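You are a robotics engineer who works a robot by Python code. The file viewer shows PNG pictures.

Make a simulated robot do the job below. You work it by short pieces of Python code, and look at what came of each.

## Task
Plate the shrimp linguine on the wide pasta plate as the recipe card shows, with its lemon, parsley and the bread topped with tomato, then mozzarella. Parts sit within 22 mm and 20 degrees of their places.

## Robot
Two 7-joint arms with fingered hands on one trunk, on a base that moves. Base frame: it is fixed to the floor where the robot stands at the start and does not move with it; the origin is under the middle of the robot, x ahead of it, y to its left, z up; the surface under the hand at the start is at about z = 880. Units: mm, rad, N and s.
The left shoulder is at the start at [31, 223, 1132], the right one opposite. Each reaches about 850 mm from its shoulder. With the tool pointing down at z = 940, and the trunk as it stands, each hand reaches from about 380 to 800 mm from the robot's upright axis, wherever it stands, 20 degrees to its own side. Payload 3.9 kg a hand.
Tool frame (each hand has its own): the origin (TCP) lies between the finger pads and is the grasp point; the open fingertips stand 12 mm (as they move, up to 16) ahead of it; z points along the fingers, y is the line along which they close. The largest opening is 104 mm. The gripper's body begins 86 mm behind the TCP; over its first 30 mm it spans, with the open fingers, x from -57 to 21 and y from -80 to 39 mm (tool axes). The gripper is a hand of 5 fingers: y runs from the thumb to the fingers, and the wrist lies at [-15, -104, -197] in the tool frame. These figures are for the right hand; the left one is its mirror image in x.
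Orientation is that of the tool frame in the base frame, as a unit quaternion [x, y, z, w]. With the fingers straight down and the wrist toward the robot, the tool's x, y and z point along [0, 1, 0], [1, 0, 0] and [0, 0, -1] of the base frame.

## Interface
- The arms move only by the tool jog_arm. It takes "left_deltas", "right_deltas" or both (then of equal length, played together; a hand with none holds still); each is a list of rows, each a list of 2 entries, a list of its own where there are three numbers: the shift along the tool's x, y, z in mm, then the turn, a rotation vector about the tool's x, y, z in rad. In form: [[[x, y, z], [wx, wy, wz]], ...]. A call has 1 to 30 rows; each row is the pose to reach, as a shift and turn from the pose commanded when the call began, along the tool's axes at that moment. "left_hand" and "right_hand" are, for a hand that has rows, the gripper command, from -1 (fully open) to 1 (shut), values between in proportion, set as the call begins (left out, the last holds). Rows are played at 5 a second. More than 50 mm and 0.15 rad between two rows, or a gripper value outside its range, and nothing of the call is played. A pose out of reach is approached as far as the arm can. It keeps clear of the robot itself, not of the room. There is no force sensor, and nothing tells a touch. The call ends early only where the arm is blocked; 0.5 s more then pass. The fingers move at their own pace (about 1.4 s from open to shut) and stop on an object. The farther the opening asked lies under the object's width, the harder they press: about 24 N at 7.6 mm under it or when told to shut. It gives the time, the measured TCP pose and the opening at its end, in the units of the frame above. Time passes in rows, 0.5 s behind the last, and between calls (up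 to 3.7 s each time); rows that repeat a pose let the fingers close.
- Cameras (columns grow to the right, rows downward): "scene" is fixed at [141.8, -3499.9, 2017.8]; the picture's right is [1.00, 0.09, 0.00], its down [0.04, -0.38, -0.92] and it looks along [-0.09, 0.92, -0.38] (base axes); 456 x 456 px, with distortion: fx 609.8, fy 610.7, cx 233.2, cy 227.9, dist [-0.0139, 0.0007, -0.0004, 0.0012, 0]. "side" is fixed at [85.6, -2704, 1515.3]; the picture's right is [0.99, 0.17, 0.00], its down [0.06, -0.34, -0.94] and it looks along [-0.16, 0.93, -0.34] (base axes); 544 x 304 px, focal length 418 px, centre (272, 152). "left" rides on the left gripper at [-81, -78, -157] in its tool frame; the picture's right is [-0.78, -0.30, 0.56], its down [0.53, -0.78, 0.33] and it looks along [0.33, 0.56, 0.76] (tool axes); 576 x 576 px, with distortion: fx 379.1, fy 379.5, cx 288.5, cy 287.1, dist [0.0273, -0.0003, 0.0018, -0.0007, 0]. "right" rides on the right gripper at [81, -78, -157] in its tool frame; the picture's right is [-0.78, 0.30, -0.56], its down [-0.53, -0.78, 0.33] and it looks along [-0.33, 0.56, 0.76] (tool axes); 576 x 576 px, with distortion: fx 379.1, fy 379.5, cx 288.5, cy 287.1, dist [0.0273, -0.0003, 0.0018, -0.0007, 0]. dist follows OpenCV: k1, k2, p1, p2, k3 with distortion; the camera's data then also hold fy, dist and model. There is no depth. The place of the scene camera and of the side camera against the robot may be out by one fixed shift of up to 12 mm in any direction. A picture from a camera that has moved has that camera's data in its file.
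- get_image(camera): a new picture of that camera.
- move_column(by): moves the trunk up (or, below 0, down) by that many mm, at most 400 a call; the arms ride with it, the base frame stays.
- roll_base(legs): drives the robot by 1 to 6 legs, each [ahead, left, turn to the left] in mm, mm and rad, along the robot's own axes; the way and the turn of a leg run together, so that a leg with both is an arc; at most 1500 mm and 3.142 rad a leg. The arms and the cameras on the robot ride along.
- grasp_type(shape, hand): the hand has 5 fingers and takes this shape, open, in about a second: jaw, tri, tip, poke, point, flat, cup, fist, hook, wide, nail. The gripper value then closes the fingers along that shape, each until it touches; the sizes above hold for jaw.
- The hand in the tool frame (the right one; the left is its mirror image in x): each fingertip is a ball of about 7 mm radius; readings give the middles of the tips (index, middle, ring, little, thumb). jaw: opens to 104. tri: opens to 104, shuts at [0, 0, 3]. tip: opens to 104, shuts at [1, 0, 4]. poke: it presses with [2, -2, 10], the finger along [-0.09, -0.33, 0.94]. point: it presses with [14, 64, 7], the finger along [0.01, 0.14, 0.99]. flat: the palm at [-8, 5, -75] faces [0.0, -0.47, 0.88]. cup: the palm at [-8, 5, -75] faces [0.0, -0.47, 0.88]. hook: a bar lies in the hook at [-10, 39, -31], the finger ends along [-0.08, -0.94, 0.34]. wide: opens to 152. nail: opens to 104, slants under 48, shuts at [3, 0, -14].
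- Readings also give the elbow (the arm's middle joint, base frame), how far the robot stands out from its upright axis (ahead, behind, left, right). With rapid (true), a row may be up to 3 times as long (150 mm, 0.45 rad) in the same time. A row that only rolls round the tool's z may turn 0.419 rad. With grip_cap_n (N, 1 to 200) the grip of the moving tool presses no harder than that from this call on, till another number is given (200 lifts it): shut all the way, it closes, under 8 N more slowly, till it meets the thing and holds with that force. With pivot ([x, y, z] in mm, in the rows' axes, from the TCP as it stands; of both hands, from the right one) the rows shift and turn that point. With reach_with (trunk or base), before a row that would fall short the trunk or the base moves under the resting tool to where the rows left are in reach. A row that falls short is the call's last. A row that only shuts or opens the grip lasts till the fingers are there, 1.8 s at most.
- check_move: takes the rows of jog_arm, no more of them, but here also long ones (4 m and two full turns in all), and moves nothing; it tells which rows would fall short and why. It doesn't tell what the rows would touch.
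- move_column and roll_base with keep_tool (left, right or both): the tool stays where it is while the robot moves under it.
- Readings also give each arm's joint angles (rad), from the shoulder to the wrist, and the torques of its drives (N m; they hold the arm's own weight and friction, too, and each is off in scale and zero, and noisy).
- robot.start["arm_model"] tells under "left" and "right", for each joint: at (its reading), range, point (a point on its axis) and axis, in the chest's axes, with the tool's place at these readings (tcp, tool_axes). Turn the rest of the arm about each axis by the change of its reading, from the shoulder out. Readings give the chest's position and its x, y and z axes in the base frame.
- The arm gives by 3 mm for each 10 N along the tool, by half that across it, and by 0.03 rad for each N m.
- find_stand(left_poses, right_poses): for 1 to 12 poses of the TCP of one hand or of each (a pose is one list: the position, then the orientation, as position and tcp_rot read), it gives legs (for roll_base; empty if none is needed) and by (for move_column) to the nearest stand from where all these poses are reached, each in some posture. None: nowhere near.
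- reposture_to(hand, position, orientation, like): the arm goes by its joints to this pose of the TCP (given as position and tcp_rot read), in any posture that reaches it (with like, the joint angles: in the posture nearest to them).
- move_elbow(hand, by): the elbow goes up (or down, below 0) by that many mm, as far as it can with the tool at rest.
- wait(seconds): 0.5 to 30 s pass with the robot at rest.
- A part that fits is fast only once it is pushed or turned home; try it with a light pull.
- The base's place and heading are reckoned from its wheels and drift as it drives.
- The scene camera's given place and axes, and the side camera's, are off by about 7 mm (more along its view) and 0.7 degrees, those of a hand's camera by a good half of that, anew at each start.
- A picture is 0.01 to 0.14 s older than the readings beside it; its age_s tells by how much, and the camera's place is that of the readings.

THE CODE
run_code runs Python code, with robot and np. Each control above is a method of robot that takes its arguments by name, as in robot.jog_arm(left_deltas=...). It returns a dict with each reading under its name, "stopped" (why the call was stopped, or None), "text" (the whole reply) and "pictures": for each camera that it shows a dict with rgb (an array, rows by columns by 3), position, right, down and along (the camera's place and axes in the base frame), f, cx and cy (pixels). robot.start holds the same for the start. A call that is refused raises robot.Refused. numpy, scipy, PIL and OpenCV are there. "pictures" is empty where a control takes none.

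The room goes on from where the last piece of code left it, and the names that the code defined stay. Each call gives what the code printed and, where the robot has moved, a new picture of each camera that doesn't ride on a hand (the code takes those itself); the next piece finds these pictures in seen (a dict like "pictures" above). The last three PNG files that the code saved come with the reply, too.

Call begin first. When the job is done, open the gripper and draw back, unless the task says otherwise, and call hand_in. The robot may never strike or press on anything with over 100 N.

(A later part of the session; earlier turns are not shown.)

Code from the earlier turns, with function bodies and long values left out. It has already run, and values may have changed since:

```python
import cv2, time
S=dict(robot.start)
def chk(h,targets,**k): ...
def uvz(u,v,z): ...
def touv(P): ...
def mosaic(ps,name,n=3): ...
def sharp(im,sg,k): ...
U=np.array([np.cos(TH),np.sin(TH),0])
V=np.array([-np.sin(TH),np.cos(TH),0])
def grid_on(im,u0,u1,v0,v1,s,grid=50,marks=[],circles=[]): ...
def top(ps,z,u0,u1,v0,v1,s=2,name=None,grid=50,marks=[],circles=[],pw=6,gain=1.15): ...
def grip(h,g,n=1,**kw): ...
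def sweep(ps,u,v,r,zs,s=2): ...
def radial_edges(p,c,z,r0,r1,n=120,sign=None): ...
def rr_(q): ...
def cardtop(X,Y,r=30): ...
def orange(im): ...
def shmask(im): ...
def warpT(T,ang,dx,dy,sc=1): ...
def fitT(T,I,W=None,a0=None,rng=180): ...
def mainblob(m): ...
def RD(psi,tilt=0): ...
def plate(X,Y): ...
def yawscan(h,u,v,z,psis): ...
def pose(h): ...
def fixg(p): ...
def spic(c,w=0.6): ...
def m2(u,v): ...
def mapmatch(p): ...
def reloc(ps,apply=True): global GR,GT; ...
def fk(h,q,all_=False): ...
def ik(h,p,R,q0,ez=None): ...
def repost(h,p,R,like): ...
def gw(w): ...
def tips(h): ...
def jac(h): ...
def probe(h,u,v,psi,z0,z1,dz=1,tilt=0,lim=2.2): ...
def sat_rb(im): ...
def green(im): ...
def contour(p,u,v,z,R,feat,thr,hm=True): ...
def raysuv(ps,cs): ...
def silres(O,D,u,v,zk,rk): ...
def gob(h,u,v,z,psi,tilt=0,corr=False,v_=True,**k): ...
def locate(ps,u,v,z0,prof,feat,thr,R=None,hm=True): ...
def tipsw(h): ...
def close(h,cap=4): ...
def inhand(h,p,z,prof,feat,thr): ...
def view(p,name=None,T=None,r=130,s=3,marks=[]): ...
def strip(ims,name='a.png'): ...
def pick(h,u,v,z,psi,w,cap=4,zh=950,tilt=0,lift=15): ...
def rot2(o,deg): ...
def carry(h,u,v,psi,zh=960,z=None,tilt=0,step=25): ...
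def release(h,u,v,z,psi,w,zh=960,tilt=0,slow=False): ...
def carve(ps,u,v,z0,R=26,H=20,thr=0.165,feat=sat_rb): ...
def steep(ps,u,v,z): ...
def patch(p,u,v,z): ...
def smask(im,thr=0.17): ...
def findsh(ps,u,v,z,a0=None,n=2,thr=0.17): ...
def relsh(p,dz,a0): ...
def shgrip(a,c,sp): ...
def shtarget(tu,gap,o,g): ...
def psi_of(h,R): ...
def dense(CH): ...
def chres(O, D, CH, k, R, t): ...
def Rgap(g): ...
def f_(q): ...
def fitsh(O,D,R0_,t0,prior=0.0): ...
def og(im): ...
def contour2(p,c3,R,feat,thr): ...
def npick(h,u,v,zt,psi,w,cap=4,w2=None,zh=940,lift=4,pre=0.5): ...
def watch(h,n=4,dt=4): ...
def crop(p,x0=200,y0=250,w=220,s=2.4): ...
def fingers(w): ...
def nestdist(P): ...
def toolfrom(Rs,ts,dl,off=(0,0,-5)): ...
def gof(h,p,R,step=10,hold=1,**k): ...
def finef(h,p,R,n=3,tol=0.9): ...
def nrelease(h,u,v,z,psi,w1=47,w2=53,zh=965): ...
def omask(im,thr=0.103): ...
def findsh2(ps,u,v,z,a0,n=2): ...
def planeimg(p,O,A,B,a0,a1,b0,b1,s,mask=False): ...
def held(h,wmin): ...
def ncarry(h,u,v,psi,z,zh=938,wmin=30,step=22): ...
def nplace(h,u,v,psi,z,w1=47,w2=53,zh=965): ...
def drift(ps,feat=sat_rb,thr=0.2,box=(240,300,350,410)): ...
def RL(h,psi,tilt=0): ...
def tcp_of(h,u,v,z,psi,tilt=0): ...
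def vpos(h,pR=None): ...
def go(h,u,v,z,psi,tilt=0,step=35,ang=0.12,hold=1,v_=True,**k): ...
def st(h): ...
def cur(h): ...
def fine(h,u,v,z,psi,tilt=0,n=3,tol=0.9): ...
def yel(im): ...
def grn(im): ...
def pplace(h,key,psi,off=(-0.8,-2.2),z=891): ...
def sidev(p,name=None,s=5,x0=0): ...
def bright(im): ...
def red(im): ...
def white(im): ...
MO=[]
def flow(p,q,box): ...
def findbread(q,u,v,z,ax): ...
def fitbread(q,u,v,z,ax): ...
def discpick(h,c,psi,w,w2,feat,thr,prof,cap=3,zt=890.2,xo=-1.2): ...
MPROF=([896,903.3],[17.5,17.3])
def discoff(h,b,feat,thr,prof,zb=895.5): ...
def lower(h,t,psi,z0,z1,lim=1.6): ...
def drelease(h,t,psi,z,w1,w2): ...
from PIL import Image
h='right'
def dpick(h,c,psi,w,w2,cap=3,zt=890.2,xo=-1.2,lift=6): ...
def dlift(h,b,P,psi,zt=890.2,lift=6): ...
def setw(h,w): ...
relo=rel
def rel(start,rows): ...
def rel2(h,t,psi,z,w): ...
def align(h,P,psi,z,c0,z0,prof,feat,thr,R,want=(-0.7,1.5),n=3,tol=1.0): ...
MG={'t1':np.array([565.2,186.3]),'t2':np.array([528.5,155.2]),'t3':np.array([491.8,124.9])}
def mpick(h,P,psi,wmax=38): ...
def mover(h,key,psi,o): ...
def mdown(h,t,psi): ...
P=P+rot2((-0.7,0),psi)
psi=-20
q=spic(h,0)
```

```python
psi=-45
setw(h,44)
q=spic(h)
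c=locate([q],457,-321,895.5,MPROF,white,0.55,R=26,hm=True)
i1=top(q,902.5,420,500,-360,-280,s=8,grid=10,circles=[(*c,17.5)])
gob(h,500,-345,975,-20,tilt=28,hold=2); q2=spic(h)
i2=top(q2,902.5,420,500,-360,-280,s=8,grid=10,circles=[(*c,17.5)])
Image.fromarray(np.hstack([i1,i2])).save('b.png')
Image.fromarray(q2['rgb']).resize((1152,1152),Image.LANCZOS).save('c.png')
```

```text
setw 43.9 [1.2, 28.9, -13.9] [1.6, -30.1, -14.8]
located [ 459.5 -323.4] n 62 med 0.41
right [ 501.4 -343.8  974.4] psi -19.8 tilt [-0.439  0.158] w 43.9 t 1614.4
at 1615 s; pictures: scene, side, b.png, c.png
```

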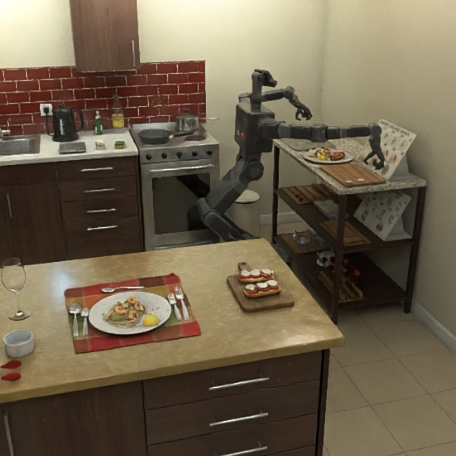

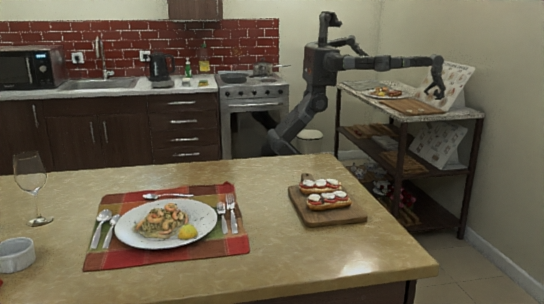

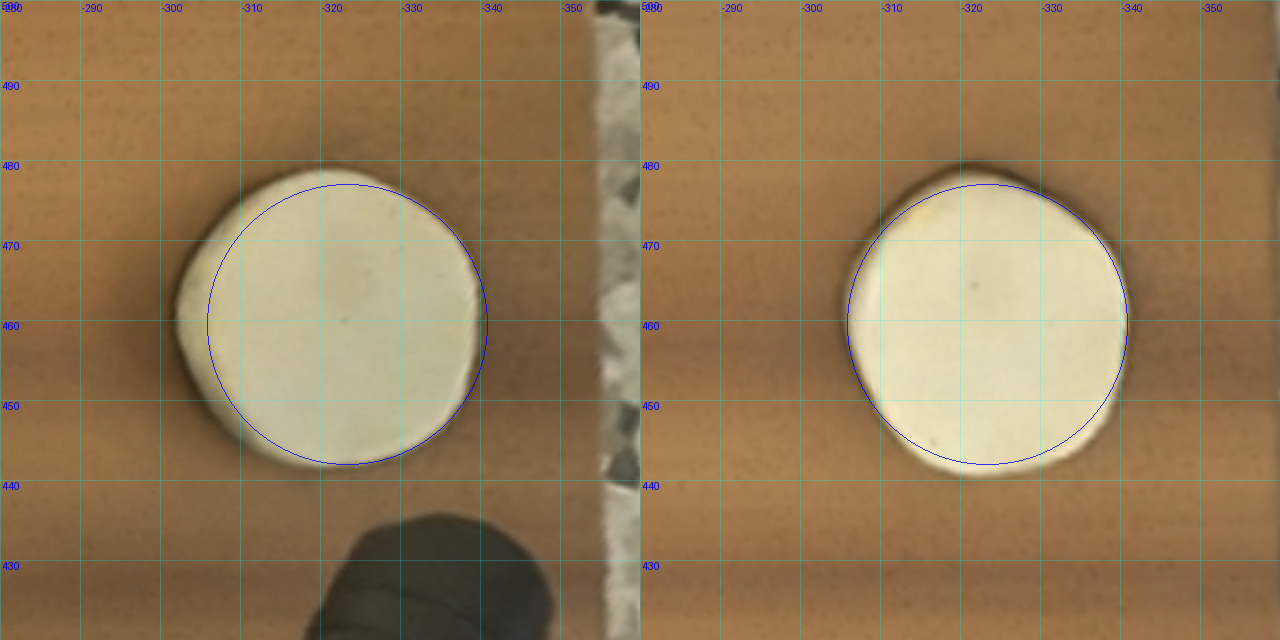

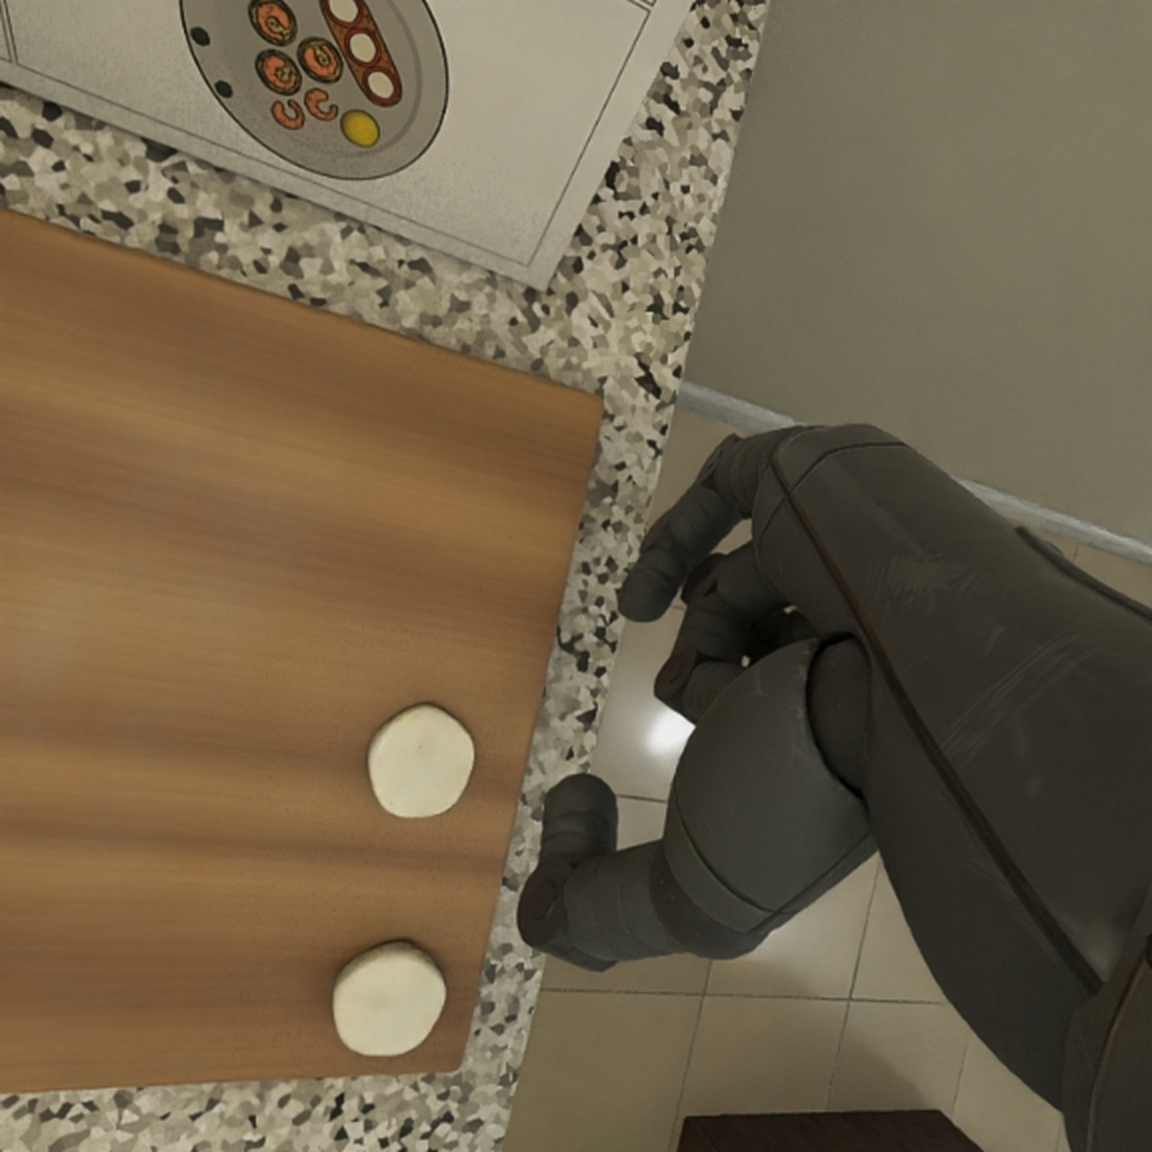

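```python
gob(h,470,-350,965,-20,tilt=28,hold=2); q3=spic(h)
def outl(p,c,z=900.5,s=10,W=26):
    im=planeimg(p,np.array([0,0,z],float),-V,U,-(c[1]+W),-(c[1]-W),c[0]-W,c[0]+W,s)
    f=im.astype(float); m=((f[...,2]/(f[...,0]+1))>0.62)&(f.sum(2)>200)
    m=cv2.morphologyEx(m.astype(np.uint8),cv2.MORPH_OPEN,np.ones((7,7),np.uint8))
    cs,_=cv2.findContours(m,cv2.RETR_EXTERNAL,cv2.CHAIN_APPROX_NONE); k=max(cs,key=cv2.contourArea); M_=cv2.moments(k); cx,cy=M_['m10']/M_['m00'],M_['m01']/M_['m00']
    k=k[:,0,:].astype(float); th=np.degrees(np.arctan2(-(k[:,1]-cy),k[:,0]-cx))%360; r=np.hypot(k[:,0]-cx,k[:,1]-cy)/s
    o_=np.argsort(th); rr=np.interp(np.arange(360),th[o_],r[o_],period=360)
    from scipy.ndimage import gaussian_filter1d
    return im,gaussian_filter1d(rr,3,mode='wrap'),(c[0]+W-cy/s,c[1]+W-cx/s)
A=[outl(p_,c_) for p_,c_ in [(q2,(459.5,-323.4)),(q3,(459.5,-323.4)),(q2,MO[2]),(q3,MO[2])]]
Image.fromarray(np.vstack([np.hstack([A[0][0],A[1][0]]),np.hstack([A[2][0],A[3][0]])])).save('a.png')
def cmpo(r1,r2):
    r1=r1-r1.mean(); r2=r2-r2.mean(); out=[]
    for m_ in (1,-1):
        e=[np.std(r1-np.roll(r2[::m_],k)) for k in range(360)]; out.append((int(np.argmin(e)),round(min(e),3)))
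    return out,round(np.std(r1),3)
for i in range(4): print(A[i][2],A[i][1].mean().round(2),np.round(np.abs(np.fft.rfft(A[i][1])[2:8])/180,2),np.round(np.degrees(np.angle(np.fft.rfft(A[i][1])[2:8]))))
for i,j in [(0,1),(2,3),(0,2),(1,3),(0,3)]: print(i,j,cmpo(A[i][1],A[j][1]))
```

```text
right [ 468.7 -348.6  965.2] psi -19.8 tilt [-0.439  0.158] w 43.9 t 1616.0
(458.46012942817293, -324.1002304841602) 18.24 [0.65 0.07 0.04 0.43 0.04 0.03] [ 150.  -91.   -6. -138.  -82. -115.]
(459.80915031409256, -323.1054033958926) 18.09 [0.61 0.05 0.03 0.38 0.02 0.02] [ 153. -144.   89. -139. -144.   47.]
(np.float64(377.49389764660623), np.float64(-332.65183420754823)) 18.55 [0.62 0.16 0.02 0.41 0.18 0.21] [  66. -142.   43. -103.   70.  -16.]
(np.float64(378.91326124537073), np.float64(-331.3554321811481)) 18.38 [0.76 0.19 0.23 0.38 0.1  0.01] [  50. -112.  121.  -78. -126.   61.]
0 1 ([(0, np.float64(0.101)), (203, np.float64(0.158))], np.float64(0.556))
2 3 ([(359, np.float64(0.435)), (114, np.float64(0.485))], np.float64(0.632))
0 2 ([(148, np.float64(0.405)), (264, np.float64(0.4))], np.float64(0.556))
1 3 ([(303, np.float64(0.309)), (260, np.float64(0.314))], np.float64(0.511))
0 3 ([(303, np.float64(0.307)), (261, np.float64(0.291))], np.float64(0.556))
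at 1617 s; pictures: scene, side, a.png
```

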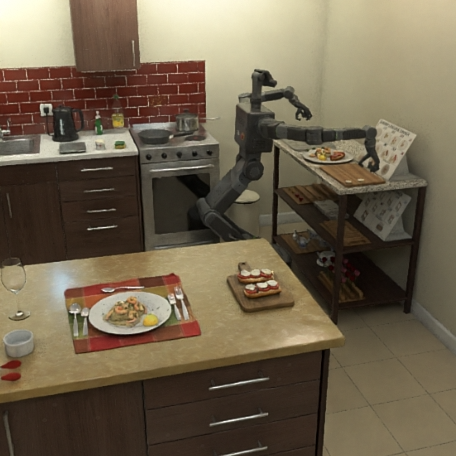

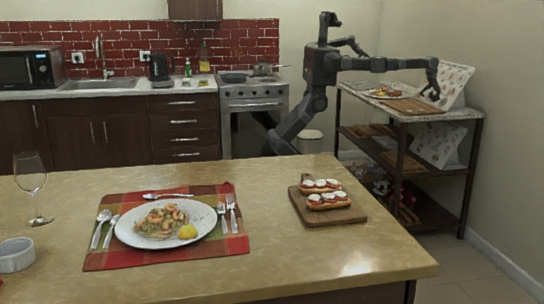

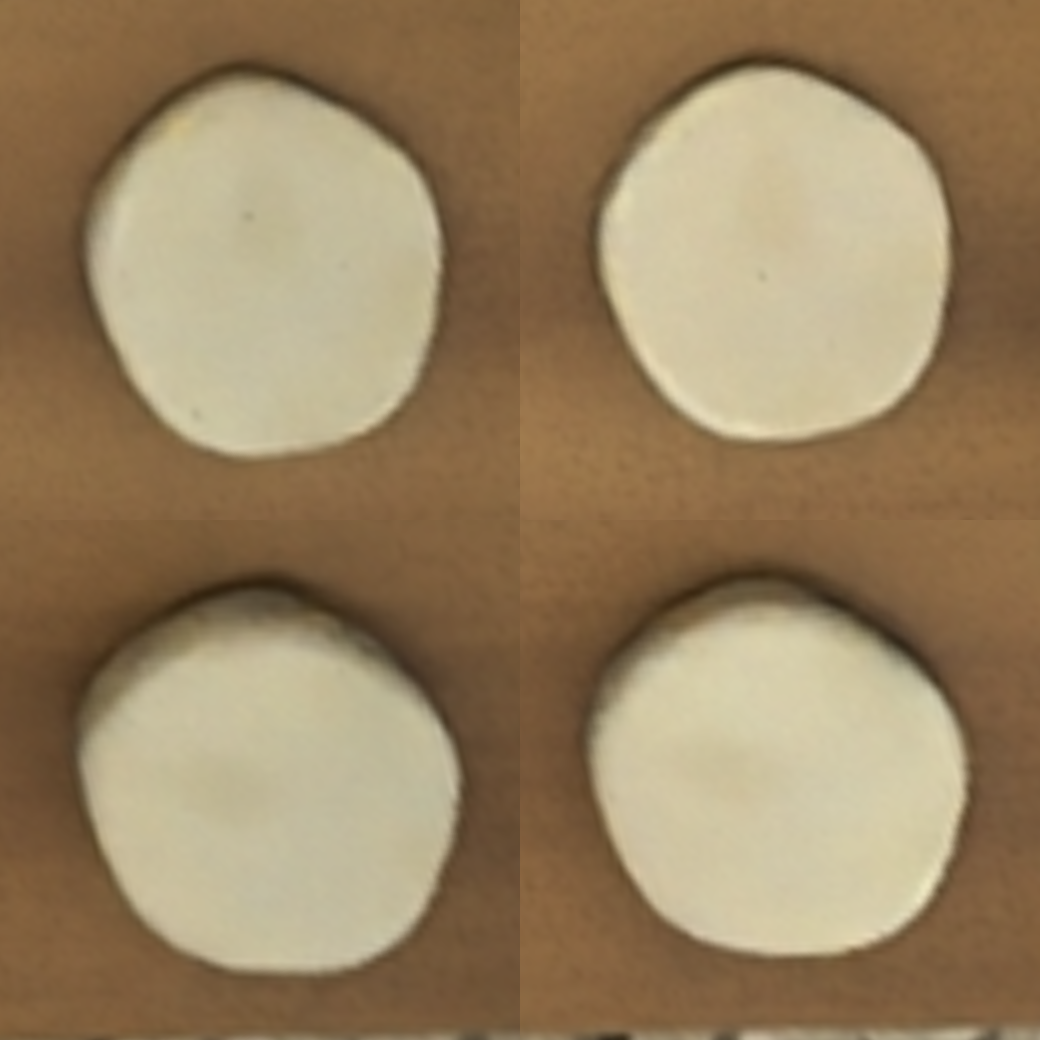

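```python
cp=touv(q3['position']); print(cp, vpos(h))
off=cp[:2]-np.array([470,-350])
outs=[]
for cc_ in [MO[2],np.array([459.5,-323.4])]:
    tt=cc_-off
    gob(h,*tt,965,-20,tilt=28,hold=2); qq=spic(h); outs.append((qq,)+outl(qq,cc_))
for qq,im,r,cn in outs:
    F=np.fft.rfft(r); print(cn,r.mean().round(2),np.round(np.abs(F[2:8])/180,2),np.round(np.degrees(np.angle(F[2:8]))),'inv',(np.degrees(5*np.angle(F[2])-2*np.angle(F[5]))+180)%360-180)
print(cmpo(outs[0][2],outs[1][2]))
ims=[np.clip((o_[1].astype(float)-np.median(o_[1][200:320,200:320].reshape(-1,3),0))*5+150,0,255).astype(np.uint8) for o_ in outs]
Image.fromarray(np.vstack([np.hstack([o_[1] for o_ in outs]),np.hstack(ims)])).save('a.png')
```

```text
[ 500.27707593 -270.67706768 1143.76581504] [ 468.41720107 -348.87104179  965.2       ]
right [ 348.9 -409.9  965.6] psi -19.8 tilt [-0.441  0.157] w 43.9 t 1618.0
right [ 429.  -401.8  964.7] psi -19.9 tilt [-0.441  0.157] w 43.9 t 1620.1
(np.float64(377.7187433030331), np.float64(-331.17279803607073)) 18.08 [0.69 0.05 0.02 0.36 0.06 0.03] [  34. -116.  -99.  -97. -157.  -31.] inv 3.136653574581942
(np.float64(459.10154078864673), np.float64(-322.30931295447806)) 18.04 [0.61 0.06 0.02 0.35 0.01 0.02] [ 163. -136.  -87. -141.   -6.  137.] inv 15.363110326536571
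([(63, np.float64(0.128)), (264, np.float64(0.128))], np.float64(0.555))
at 1621 s; pictures: scene, side, a.png
```

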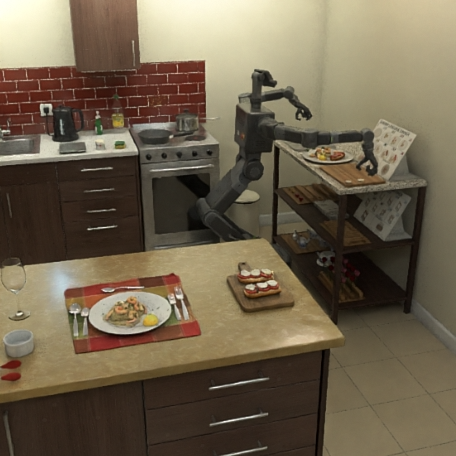

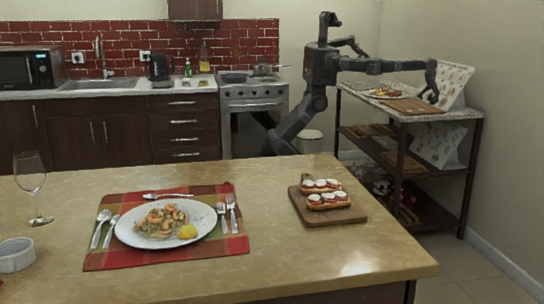

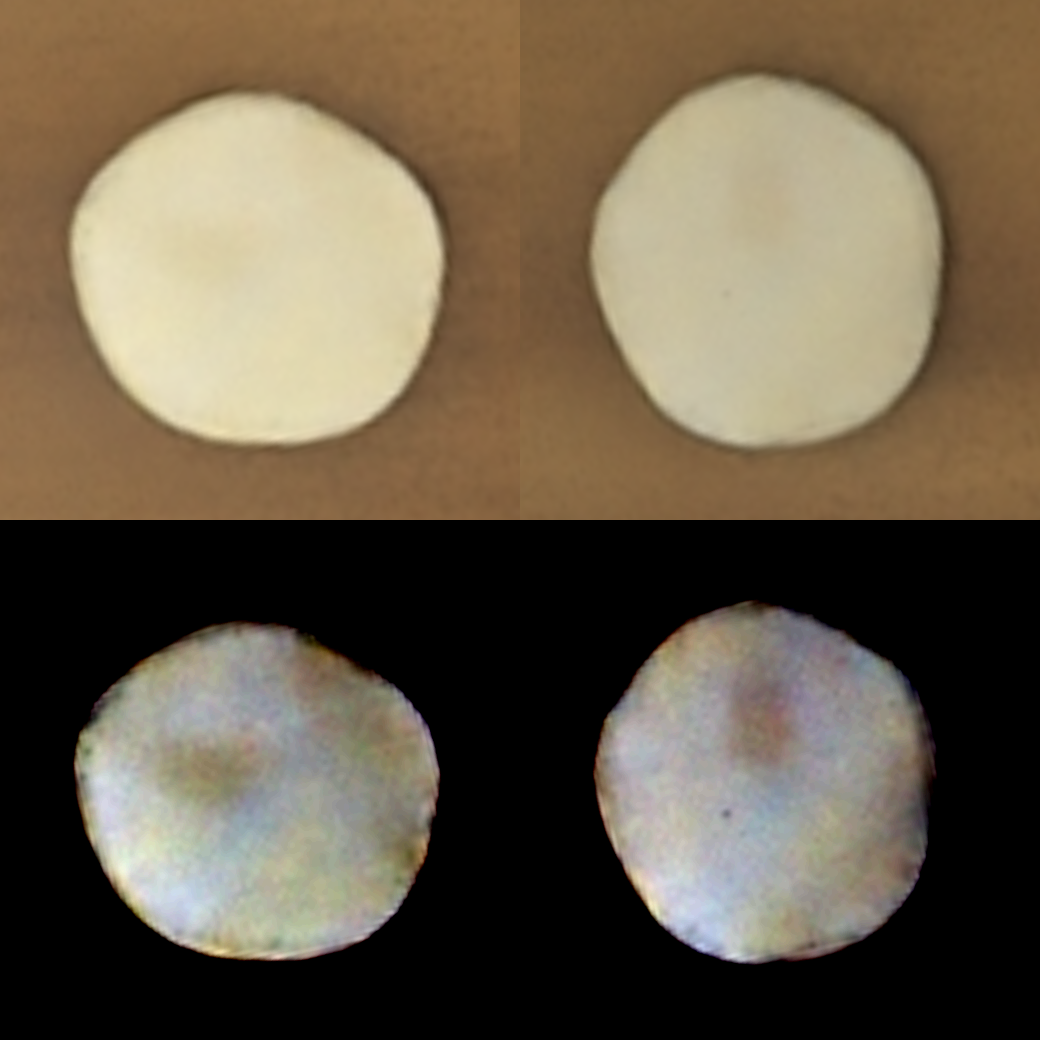

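```python
def texn(p,c,ang,z=902.8,s=6,W=20):
    im=planeimg(p,np.array([0,0,z],float),-V,U,-(c[1]+30),-(c[1]-30),c[0]-30,c[0]+30,s).astype(np.float32)
    n=im.shape[0]; Mx=cv2.getRotationMatrix2D((n/2,n/2),-ang,1); im=cv2.warpAffine(im,Mx,(n,n))
    k=int((30-W)*s); im=im[k:n-k,k:n-k]; n=im.shape[0]
    yy,xx=np.mgrid[:n,:n]; xx=(xx-n/2)/s; yy=(yy-n/2)/s; m=np.hypot(xx,yy)<14.5
    g=np.log(im[...,2]+1)+0.5*np.log(im[...,1]+1)-0.5*np.log(im[...,0]+1)
    A_=np.stack([np.ones_like(xx),xx,yy,xx**2+yy**2],-1); co=np.linalg.lstsq(A_[m],g[m],rcond=None)[0]
    r=(g-A_@co)*m; r=cv2.GaussianBlur(r,(0,0),4)*m
    return r,m
r1,m=texn(outs[0][0],outs[0][3],165); r2,_=texn(outs[1][0],outs[1][3],99.5)
r3,_=texn(q3,A[1][2],99.5); r4,_=texn(q3,(A[3][2][0]+0.5,A[3][2][1]),165)
def cc(a,b): return round(np.corrcoef(a[m],b[m])[0,1],3)
def asym(a): return a-a[::-1]
for x_,y_,nm in [(r1,r4,'ref-ref'),(r2,r3,'fall-fall'),(r1,r2,'ref-fall'),(r4,r3,'ref-fall'),(r1,r3,'ref-fall')]:
    print(nm,'straight',cc(x_,y_),'mirror',cc(x_,y_[::-1]),'asym part',cc(asym(x_),asym(y_)))
Image.fromarray(np.clip(128+np.hstack([r1,r4,r2,r3])*2500,0,255).astype(np.uint8)).resize((1440,360)).save('a.png')
```

```text
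ref-ref straight 0.787 mirror 0.66 asym part 0.321
fall-fall straight 0.835 mirror 0.491 asym part 0.617
ref-fall straight 0.738 mirror 0.635 asym part 0.246
ref-fall straight 0.908 mirror 0.458 asym part 0.853
ref-fall straight 0.817 mirror 0.715 asym part 0.312
at 1621 s; pictures: a.png
```

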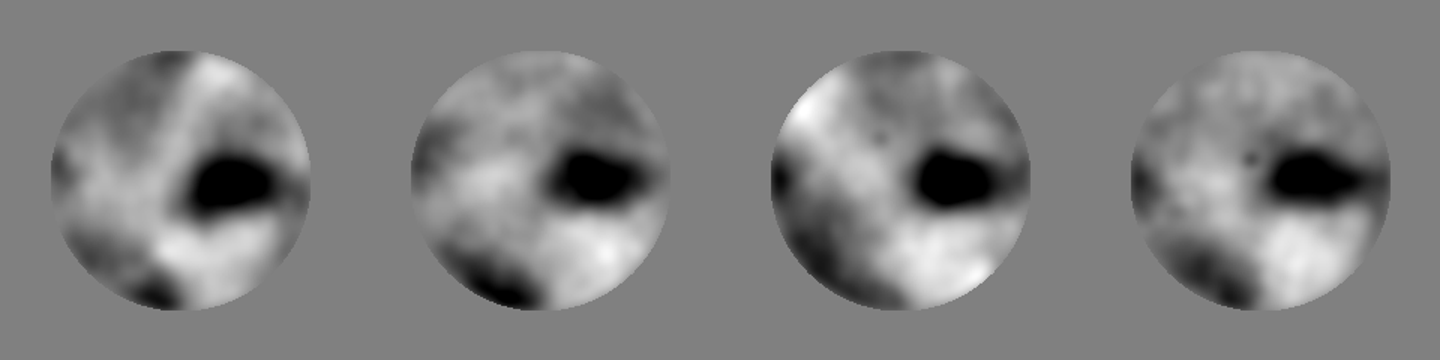

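```python
psi=-63
c0=np.array([459.5,-323.0]); P=c0+rot2((0.5,-1.8),psi)
print(chk(h,[(uvz(*P,950),RD(psi)),(uvz(*P,888),RD(psi))]).split('\n')[0])
gob(h,*P,950,psi,hold=2); 
gob(h,*P,915,psi,step=8,hold=2); fine(h,*P,915,psi); q0=spic(h)
gob(h,*P,901,psi,step=4,hold=2); q=spic(h)
def blobc(p,box=(215,280,345,410)):
    x0,y0,x1,y1=box; f=p['rgb'][y0:y1,x0:x1].astype(float); m=((f[...,2]/(f[...,0]+1))>0.56)&(f.sum(2)>230)
    m=cv2.morphologyEx(m.astype(np.uint8),cv2.MORPH_OPEN,np.ones((3,3),np.uint8))
    cs,_=cv2.findContours(m,cv2.RETR_EXTERNAL,cv2.CHAIN_APPROX_NONE); k=max(cs,key=cv2.contourArea); x,y,w_,h_=cv2.boundingRect(k); return x+x0+w_/2,y+y0+h_/2,w_,h_
relo(h,q0,c0,895.5,MPROF,white,0.55,R=24); relo(h,q,c0,895.5,MPROF,white,0.55,R=24)
mosaic([crop(q0),crop(q)],'a.png')
```

```text
every row is in reach
right [ 457.8 -324.7  949.8] psi -62.8 tilt [-0.     0.002] w 43.9 t 1623.4
right [ 458.7 -322.5  915.4] psi -62.8 tilt [-0.     0.002] w 43.9 t 1624.8
right [ 456.7 -324.8  900.3] psi -62.8 tilt [-0.     0.002] w 43.9 t 1628.4
located [ 457.9 -323.5] n 61 med 0.84
rel [-0.7  0. ] z 915.2
located [ 457.4 -325.4] n 61 med 1.05
rel [0.9 0.4] z 900.4
at 1629 s; pictures: scene, side, a.png
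```

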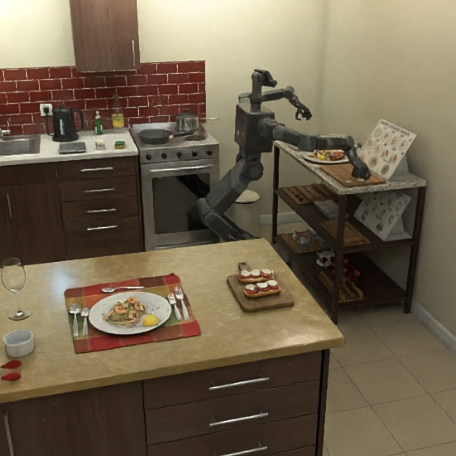

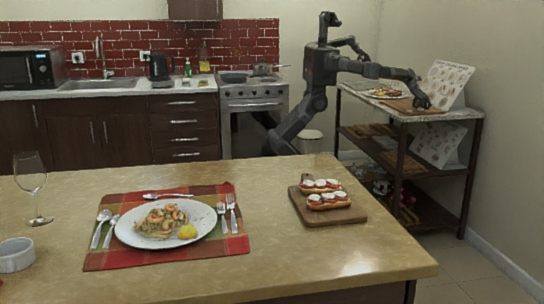

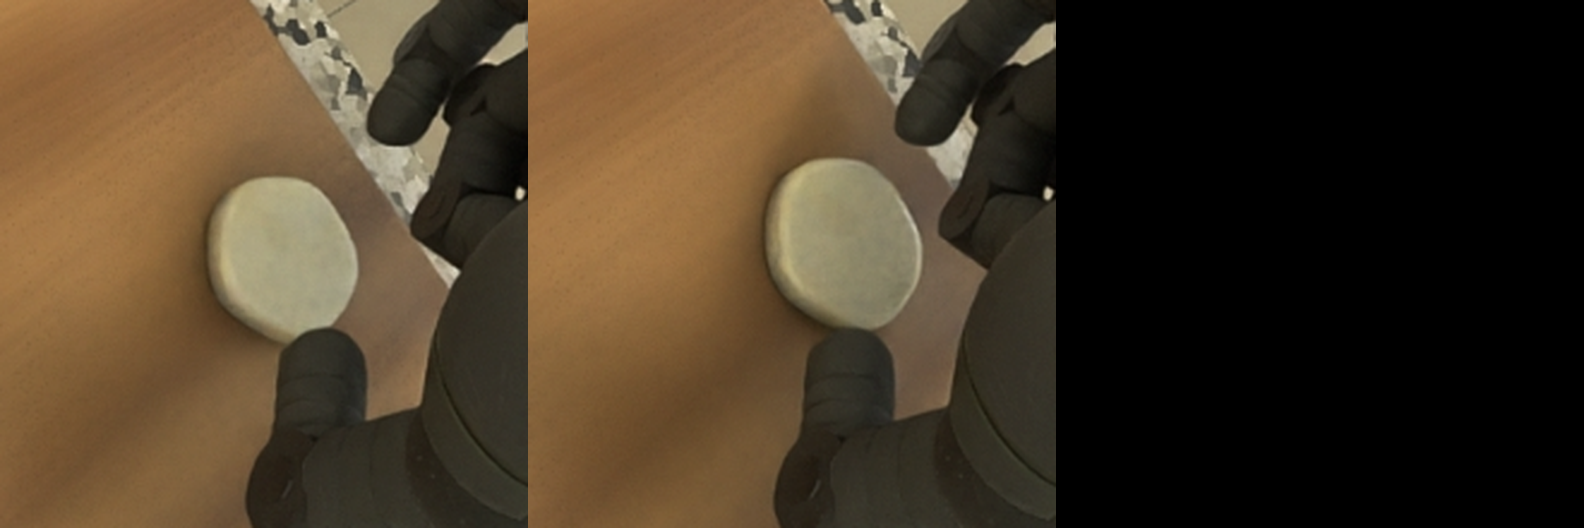

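```python
gob(h,*P,893,psi,step=1.5,hold=2); prev=spic(h,0.5); first=prev
for z in [892,891,890,889,888,887]:
    gob(h,*P,z,psi,step=1.5,hold=2,v_=False); q=spic(h,0.5)
    print(z,(vpos(h)[2]-z).round(1),flow(first,q,(240,300,330,380)),S[h+'_fingertips'][0],S[h+'_fingertips'][4],np.round(S[h+'_joint torques'],1) if h+'_joint torques' in S else '')
mosaic([crop(first),crop(q)],'a.png'); print([k for k in S if h in k])
```

```text
right [ 457.8 -325.4  893. ] psi -62.8 tilt [-0.     0.002] w 43.9 t 1630.7
892 0.2 [ 0.9 -0. ] [1.2, 28.9, -13.9] [1.6, -30.1, -14.8] [10.4  0.6  7.1 -0.1 -0.8  0.1 -0. ]
891 0.4 [ 1.7 -1.3] [1.2, 28.9, -13.9] [1.6, -30.1, -14.8] [10.5  1.   7.3 -0.3 -0.8  0.1 -0. ]
890 0.7 [ 3.  -1.4] [1.2, 28.9, -13.9] [1.6, -30.1, -14.8] [10.6  0.8  7.2 -0.2 -0.8  0.   0. ]
889 1.2 [ 3.8 -1. ] [1.2, 28.9, -13.9] [1.6, -30.1, -14.8] [ 9.9  0.5  7.  -0.2 -0.6  0.1 -0. ]
888 2.2 [ 3.  -1.6] [1.2, 28.9, -13.9] [1.6, -30.1, -14.8] [ 8.6  0.5  5.8 -0.3 -0.5  0.1 -0. ]
887 3.2 [ 3.1 -1.3] [1.2, 28.9, -13.9] [1.6, -30.1, -14.8] [ 8.3  0.5  5.4 -0.  -0.2 -0.  -0.1]
['right_position', 'right_tcp_rot', 'right_grip_width', 'right_shape', 'right_fingertips', 'right_joint angles', 'right_joint torques', 'right_elbow', "right joints allow a turn about the tool's z of"]
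at 1638 s; pictures: scene, side, a.png
```

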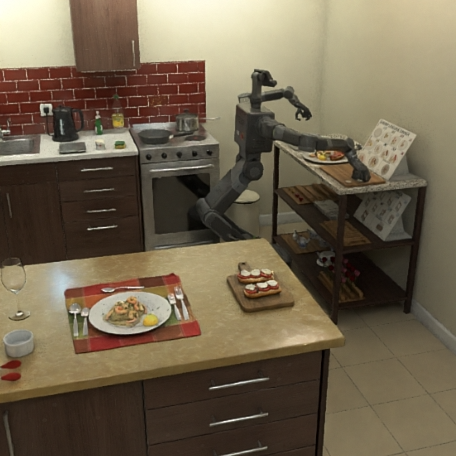

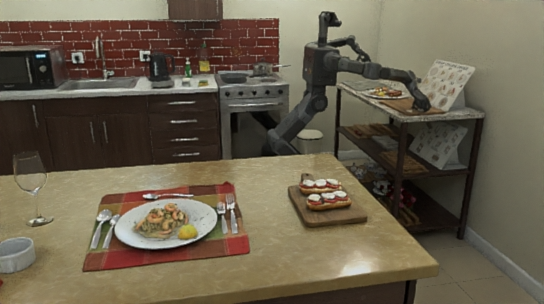

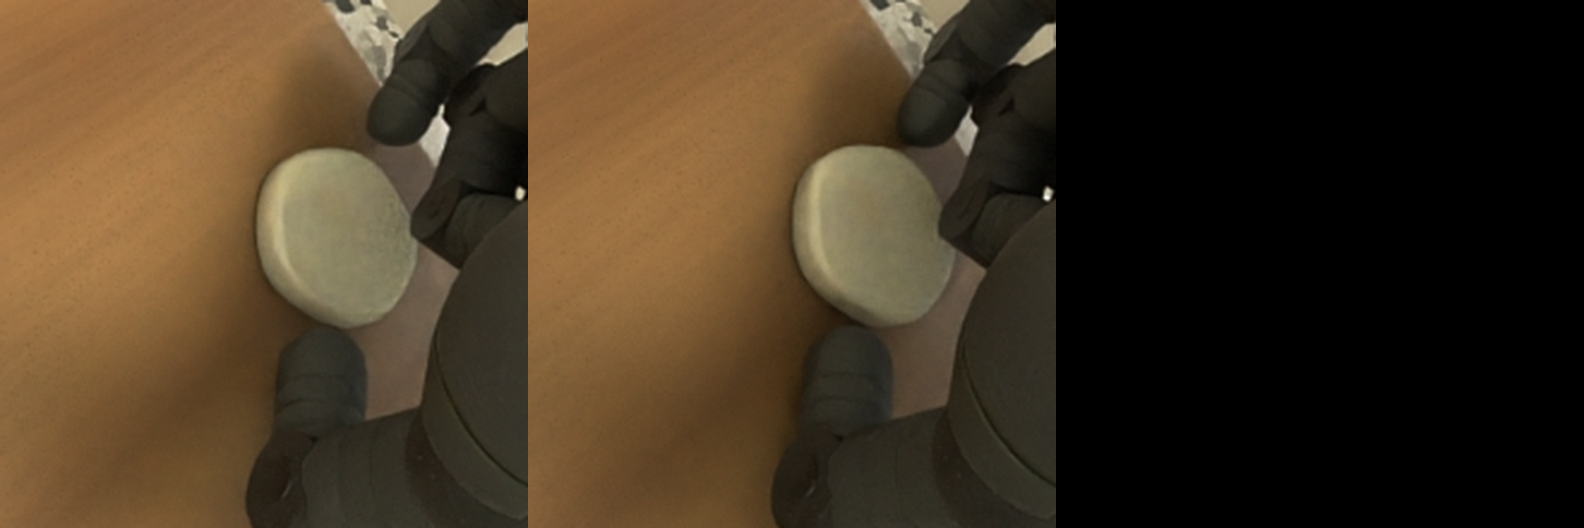

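```python
gob(h,*P,889.2,psi,step=1.5,hold=2)
close(h,5); st(h); b=spic(h,0)
assert S[h+'_grip_width']<38
gob(h,*P,897,psi,step=2); ws=[spic(h)]+watch(h,1,3)
for i in range(3):
    gob(h,*(P+[0,22]),902,psi,step=12,hold=0,v_=False); gob(h,*(P+[0,22]),896,psi,step=8,hold=0,v_=False)
    gob(h,*(P+[0,44]),900,psi,step=22,hold=0,v_=False); gob(h,*(P+[0,22]),897,psi,step=22,hold=0); ws.append(spic(h,0.5))
    held(h,27)
print([flow(b,x_,(250,305,330,385)) for x_ in ws]); print(S[h+'_fingertips'])
mosaic([crop(x_) for x_ in [b]+ws],'a.png')
```

```text
right [ 458.  -325.3  890.6] psi -62.8 tilt [-0.002 -0.002] w 43.9 t 1639.3
w 31.9 1640.5
w 30.1 1641.1
[[2.2, 21.5, -13.5], [-8.9, -4.6, -55.0], [-25.6, -7.0, -61.4], [-36.0, -7.2, -67.9], [1.3, -24.2, -14.3]]
right [ 456.3 -326.   889.5] psi -62.7 tilt [-0.002 -0.   ] w 30.1 t 1641.1
right [ 457.6 -324.3  895.8] psi -62.7 tilt [-0.002  0.002] w 30.3 t 1642.5
1646.1 29.8 [2.1, 22.3, -12.3] [3.0, -24.3, -14.4]
right [ 457.8 -302.9  897. ] psi -62.7 tilt [-0.002  0.002] w 29.3 t 1649.1
right [ 458.1 -302.8  897.1] psi -62.7 tilt [-0.002  0.002] w 29.3 t 1652.4
right [ 457.1 -304.9  897.2] psi -62.7 tilt [-0.004  0.002] w 30.3 t 1656.0
[array([-0.2, -0.2]), array([-0.9, -0.7]), array([-2. ,  0.8]), array([-0.6, -0.2]), array([-0.5, -0.2])]
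[[2.7, 22.5, -13.9], [-9.7, -3.0, -56.9], [-25.2, -5.3, -64.3], [-36.8, -5.6, -70.2], [1.9, -24.0, -15.1]]
at 1657 s; pictures: scene, side, a.png
```

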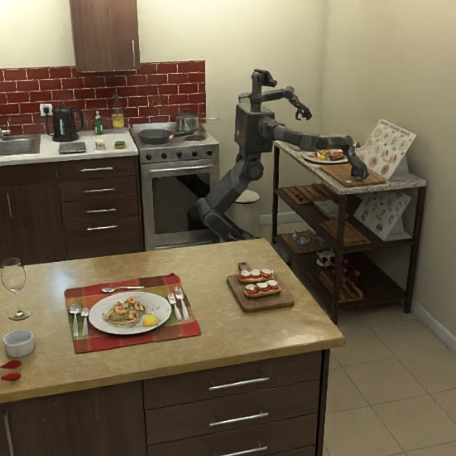

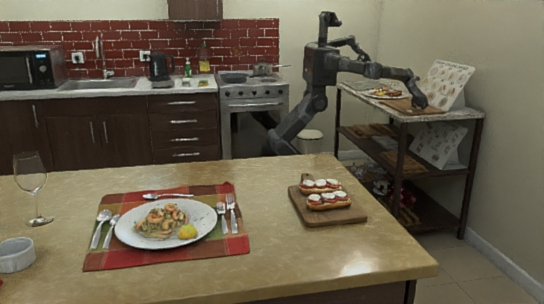

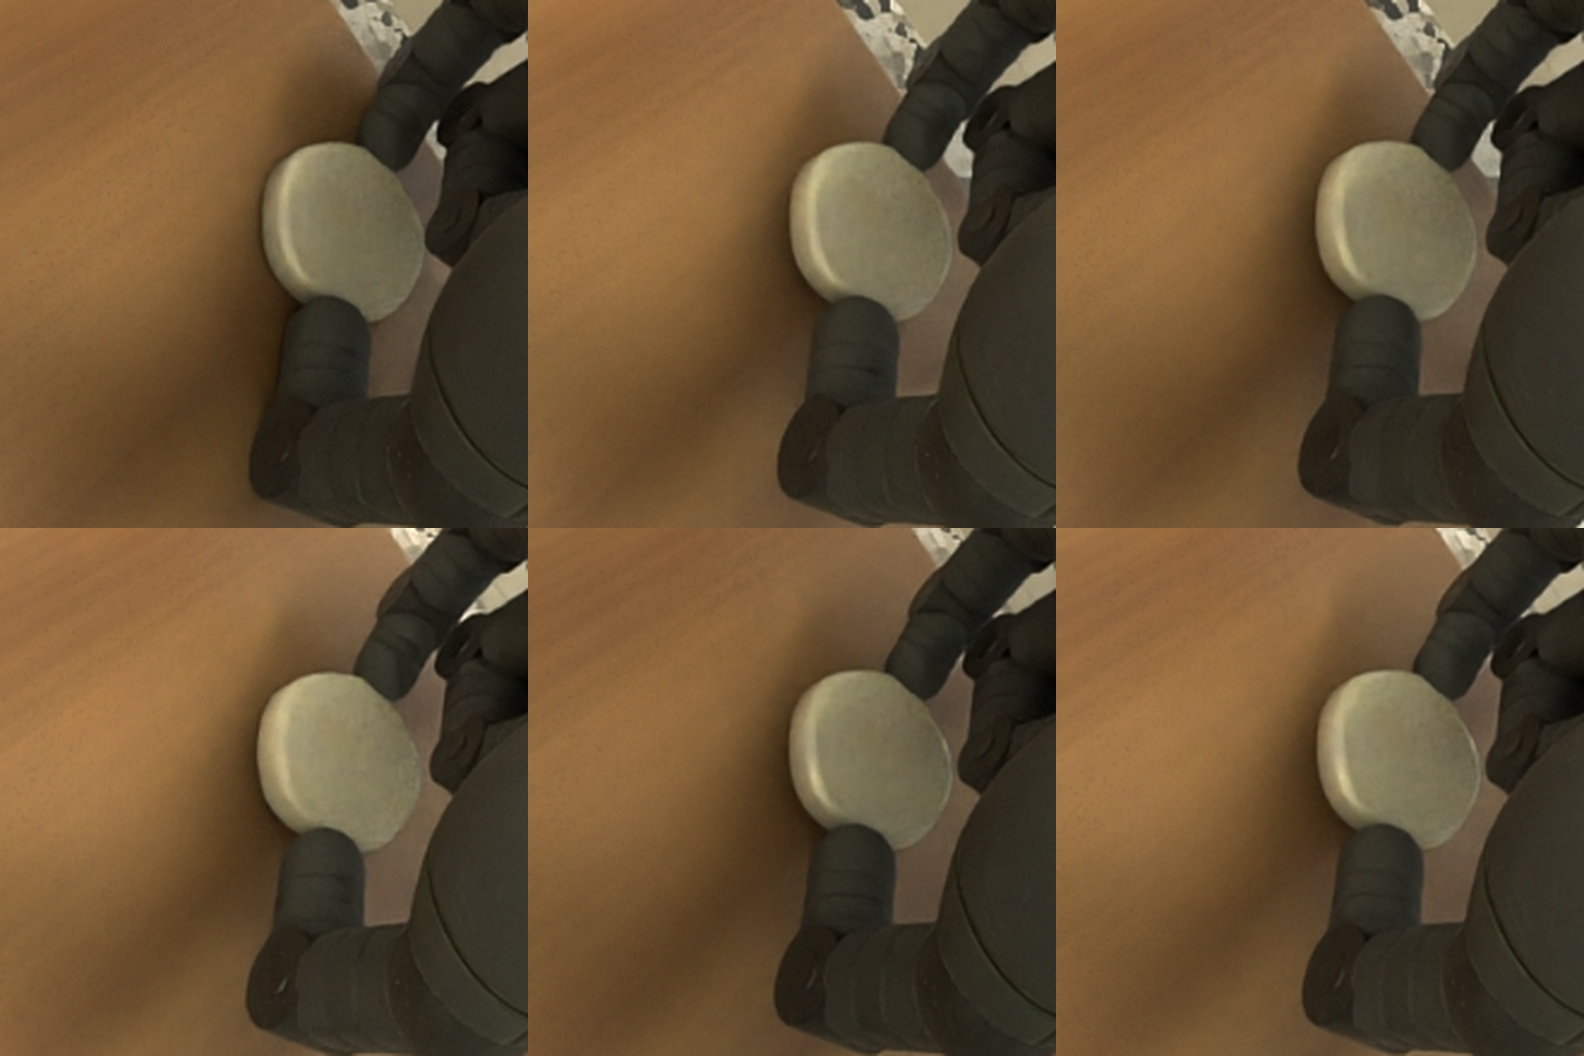

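```python
def mover2(h,key,psi,o,b):
    goal=MG[key]; t=goal-rot2(o,psi)
    gob(h,t[0],-25,900,psi,step=22,ang=0.08,hold=0,v_=False); held(h,27); w=spic(h,0); print(flow(b,w,(250,305,330,385)),S[h+'_grip_width'])
    gob(h,t[0],20,921,psi,step=12,hold=0,v_=False); held(h,27)
    gob(h,*t,921,psi,step=20,hold=1,v_=False); held(h,27)
    gob(h,*t,916,psi,step=2,hold=2); a=spic(h); st(h)
    Image.fromarray(a['rgb']).resize((1152,1152),Image.LANCZOS).save('a.png')
    i1=top(a,916.5,450,620,70,240,s=4,grid=10,circles=[(*MG[k],22.3) for k in MG])
    i2=top(a,vpos(h)[2]+13.5,450,620,70,240,s=4,grid=10,circles=[(*goal,17.5)])
    Image.fromarray(np.hstack([i1,i2])).save('b.png')
    return t,a
psi=-25
t,a=mover2(h,'t2',psi,(0.0,1.8),b)
```

```text
[-1.2 -0.7] 30.3
right [526.5 152.8 915.3] psi -24.8 tilt [-0.004  0.   ] w 30.3 t 1664.7
right [526.4 152.7 915.4] psi -24.8 tilt [-0.004  0.   ] w 30.3 t 1665.3
at 1665 s; pictures: scene, side, a.png, b.png
```

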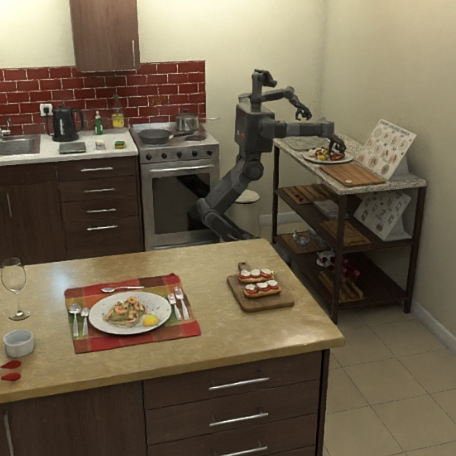

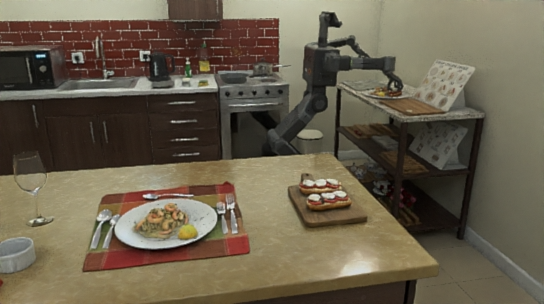

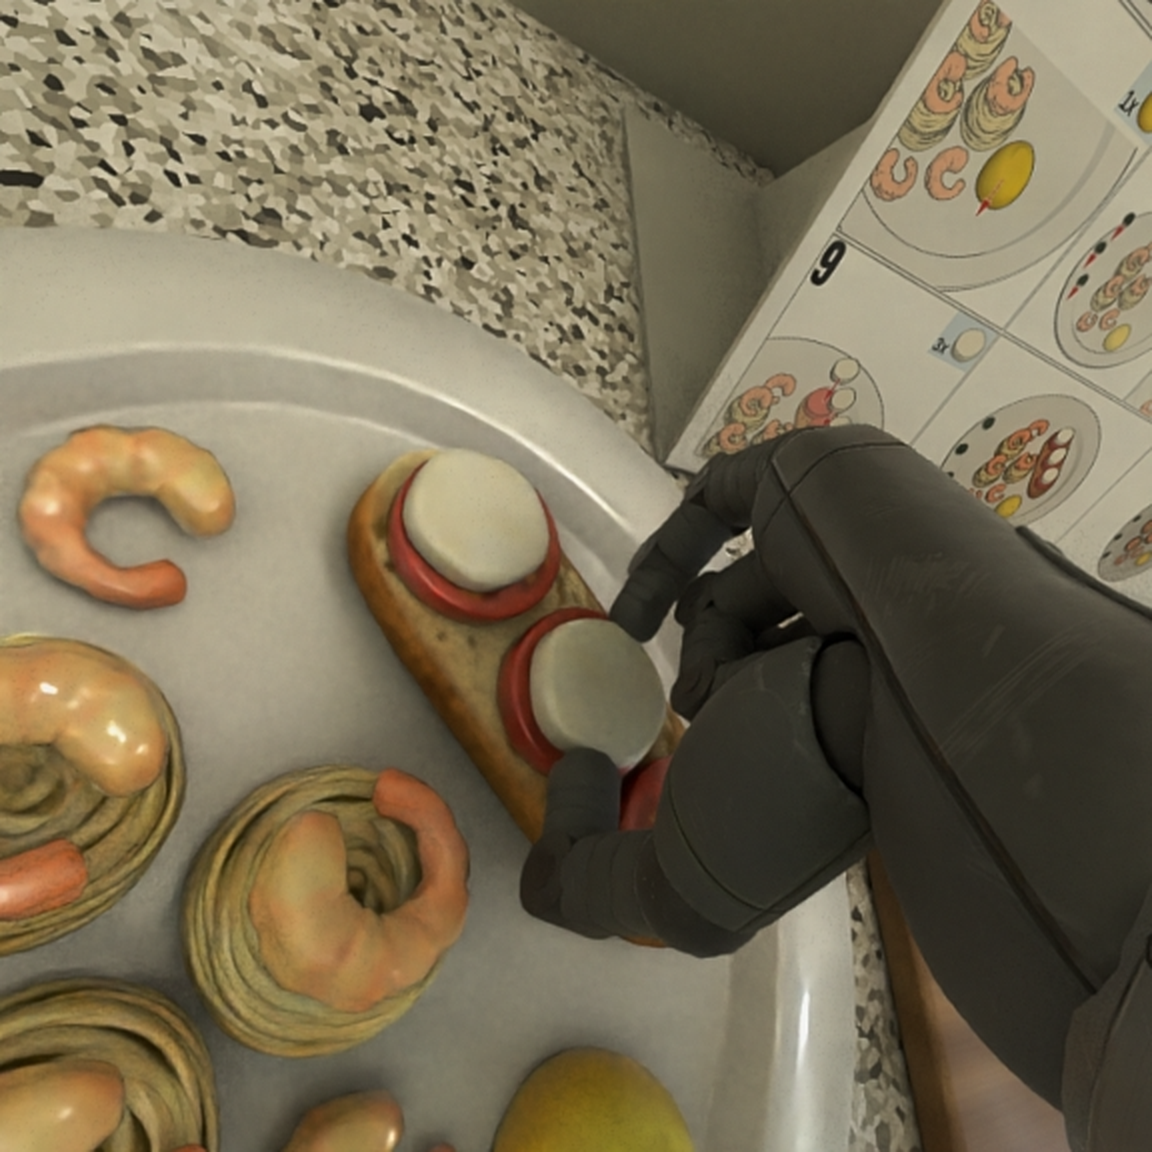

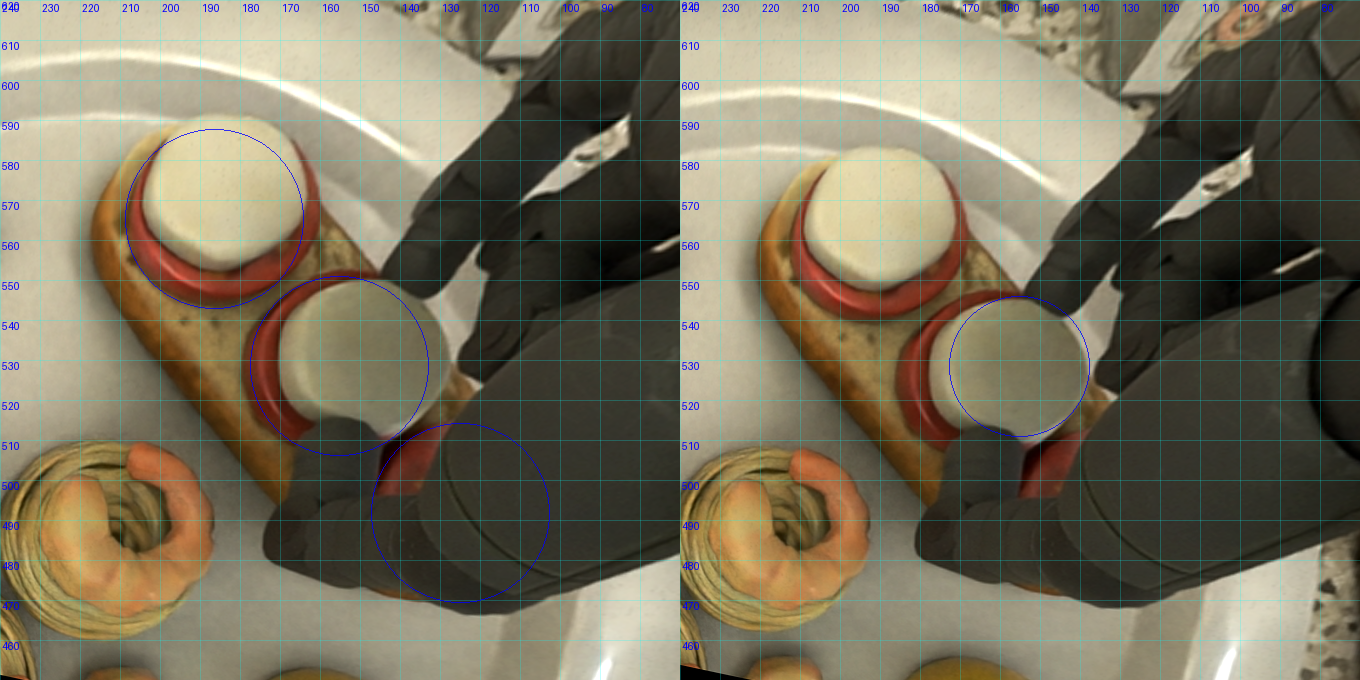

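```python
t=t+np.array([0.6,0])
r_=mdown(h,t,psi)
```

```text
915.0 -0.8 | 914.0 -2.1 | 913.0 0.7 | 
right [527.3 153.1 910.5] psi -24.8 tilt [-0.004  0.   ] w 30.3 t 1668.3
right [527.4 153.2 910.7] psi -24.8 tilt [-0.002 -0.001] w 40.3 t 1670.8
[[1.2, 27.0, -14.8], [-9.7, -3.0, -56.9], [-25.2, -5.3, -64.3], [-36.8, -5.6, -70.2], [2.2, -29.2, -15.4]]
at 1677 s; pictures: scene, side, a.png, b.png
```

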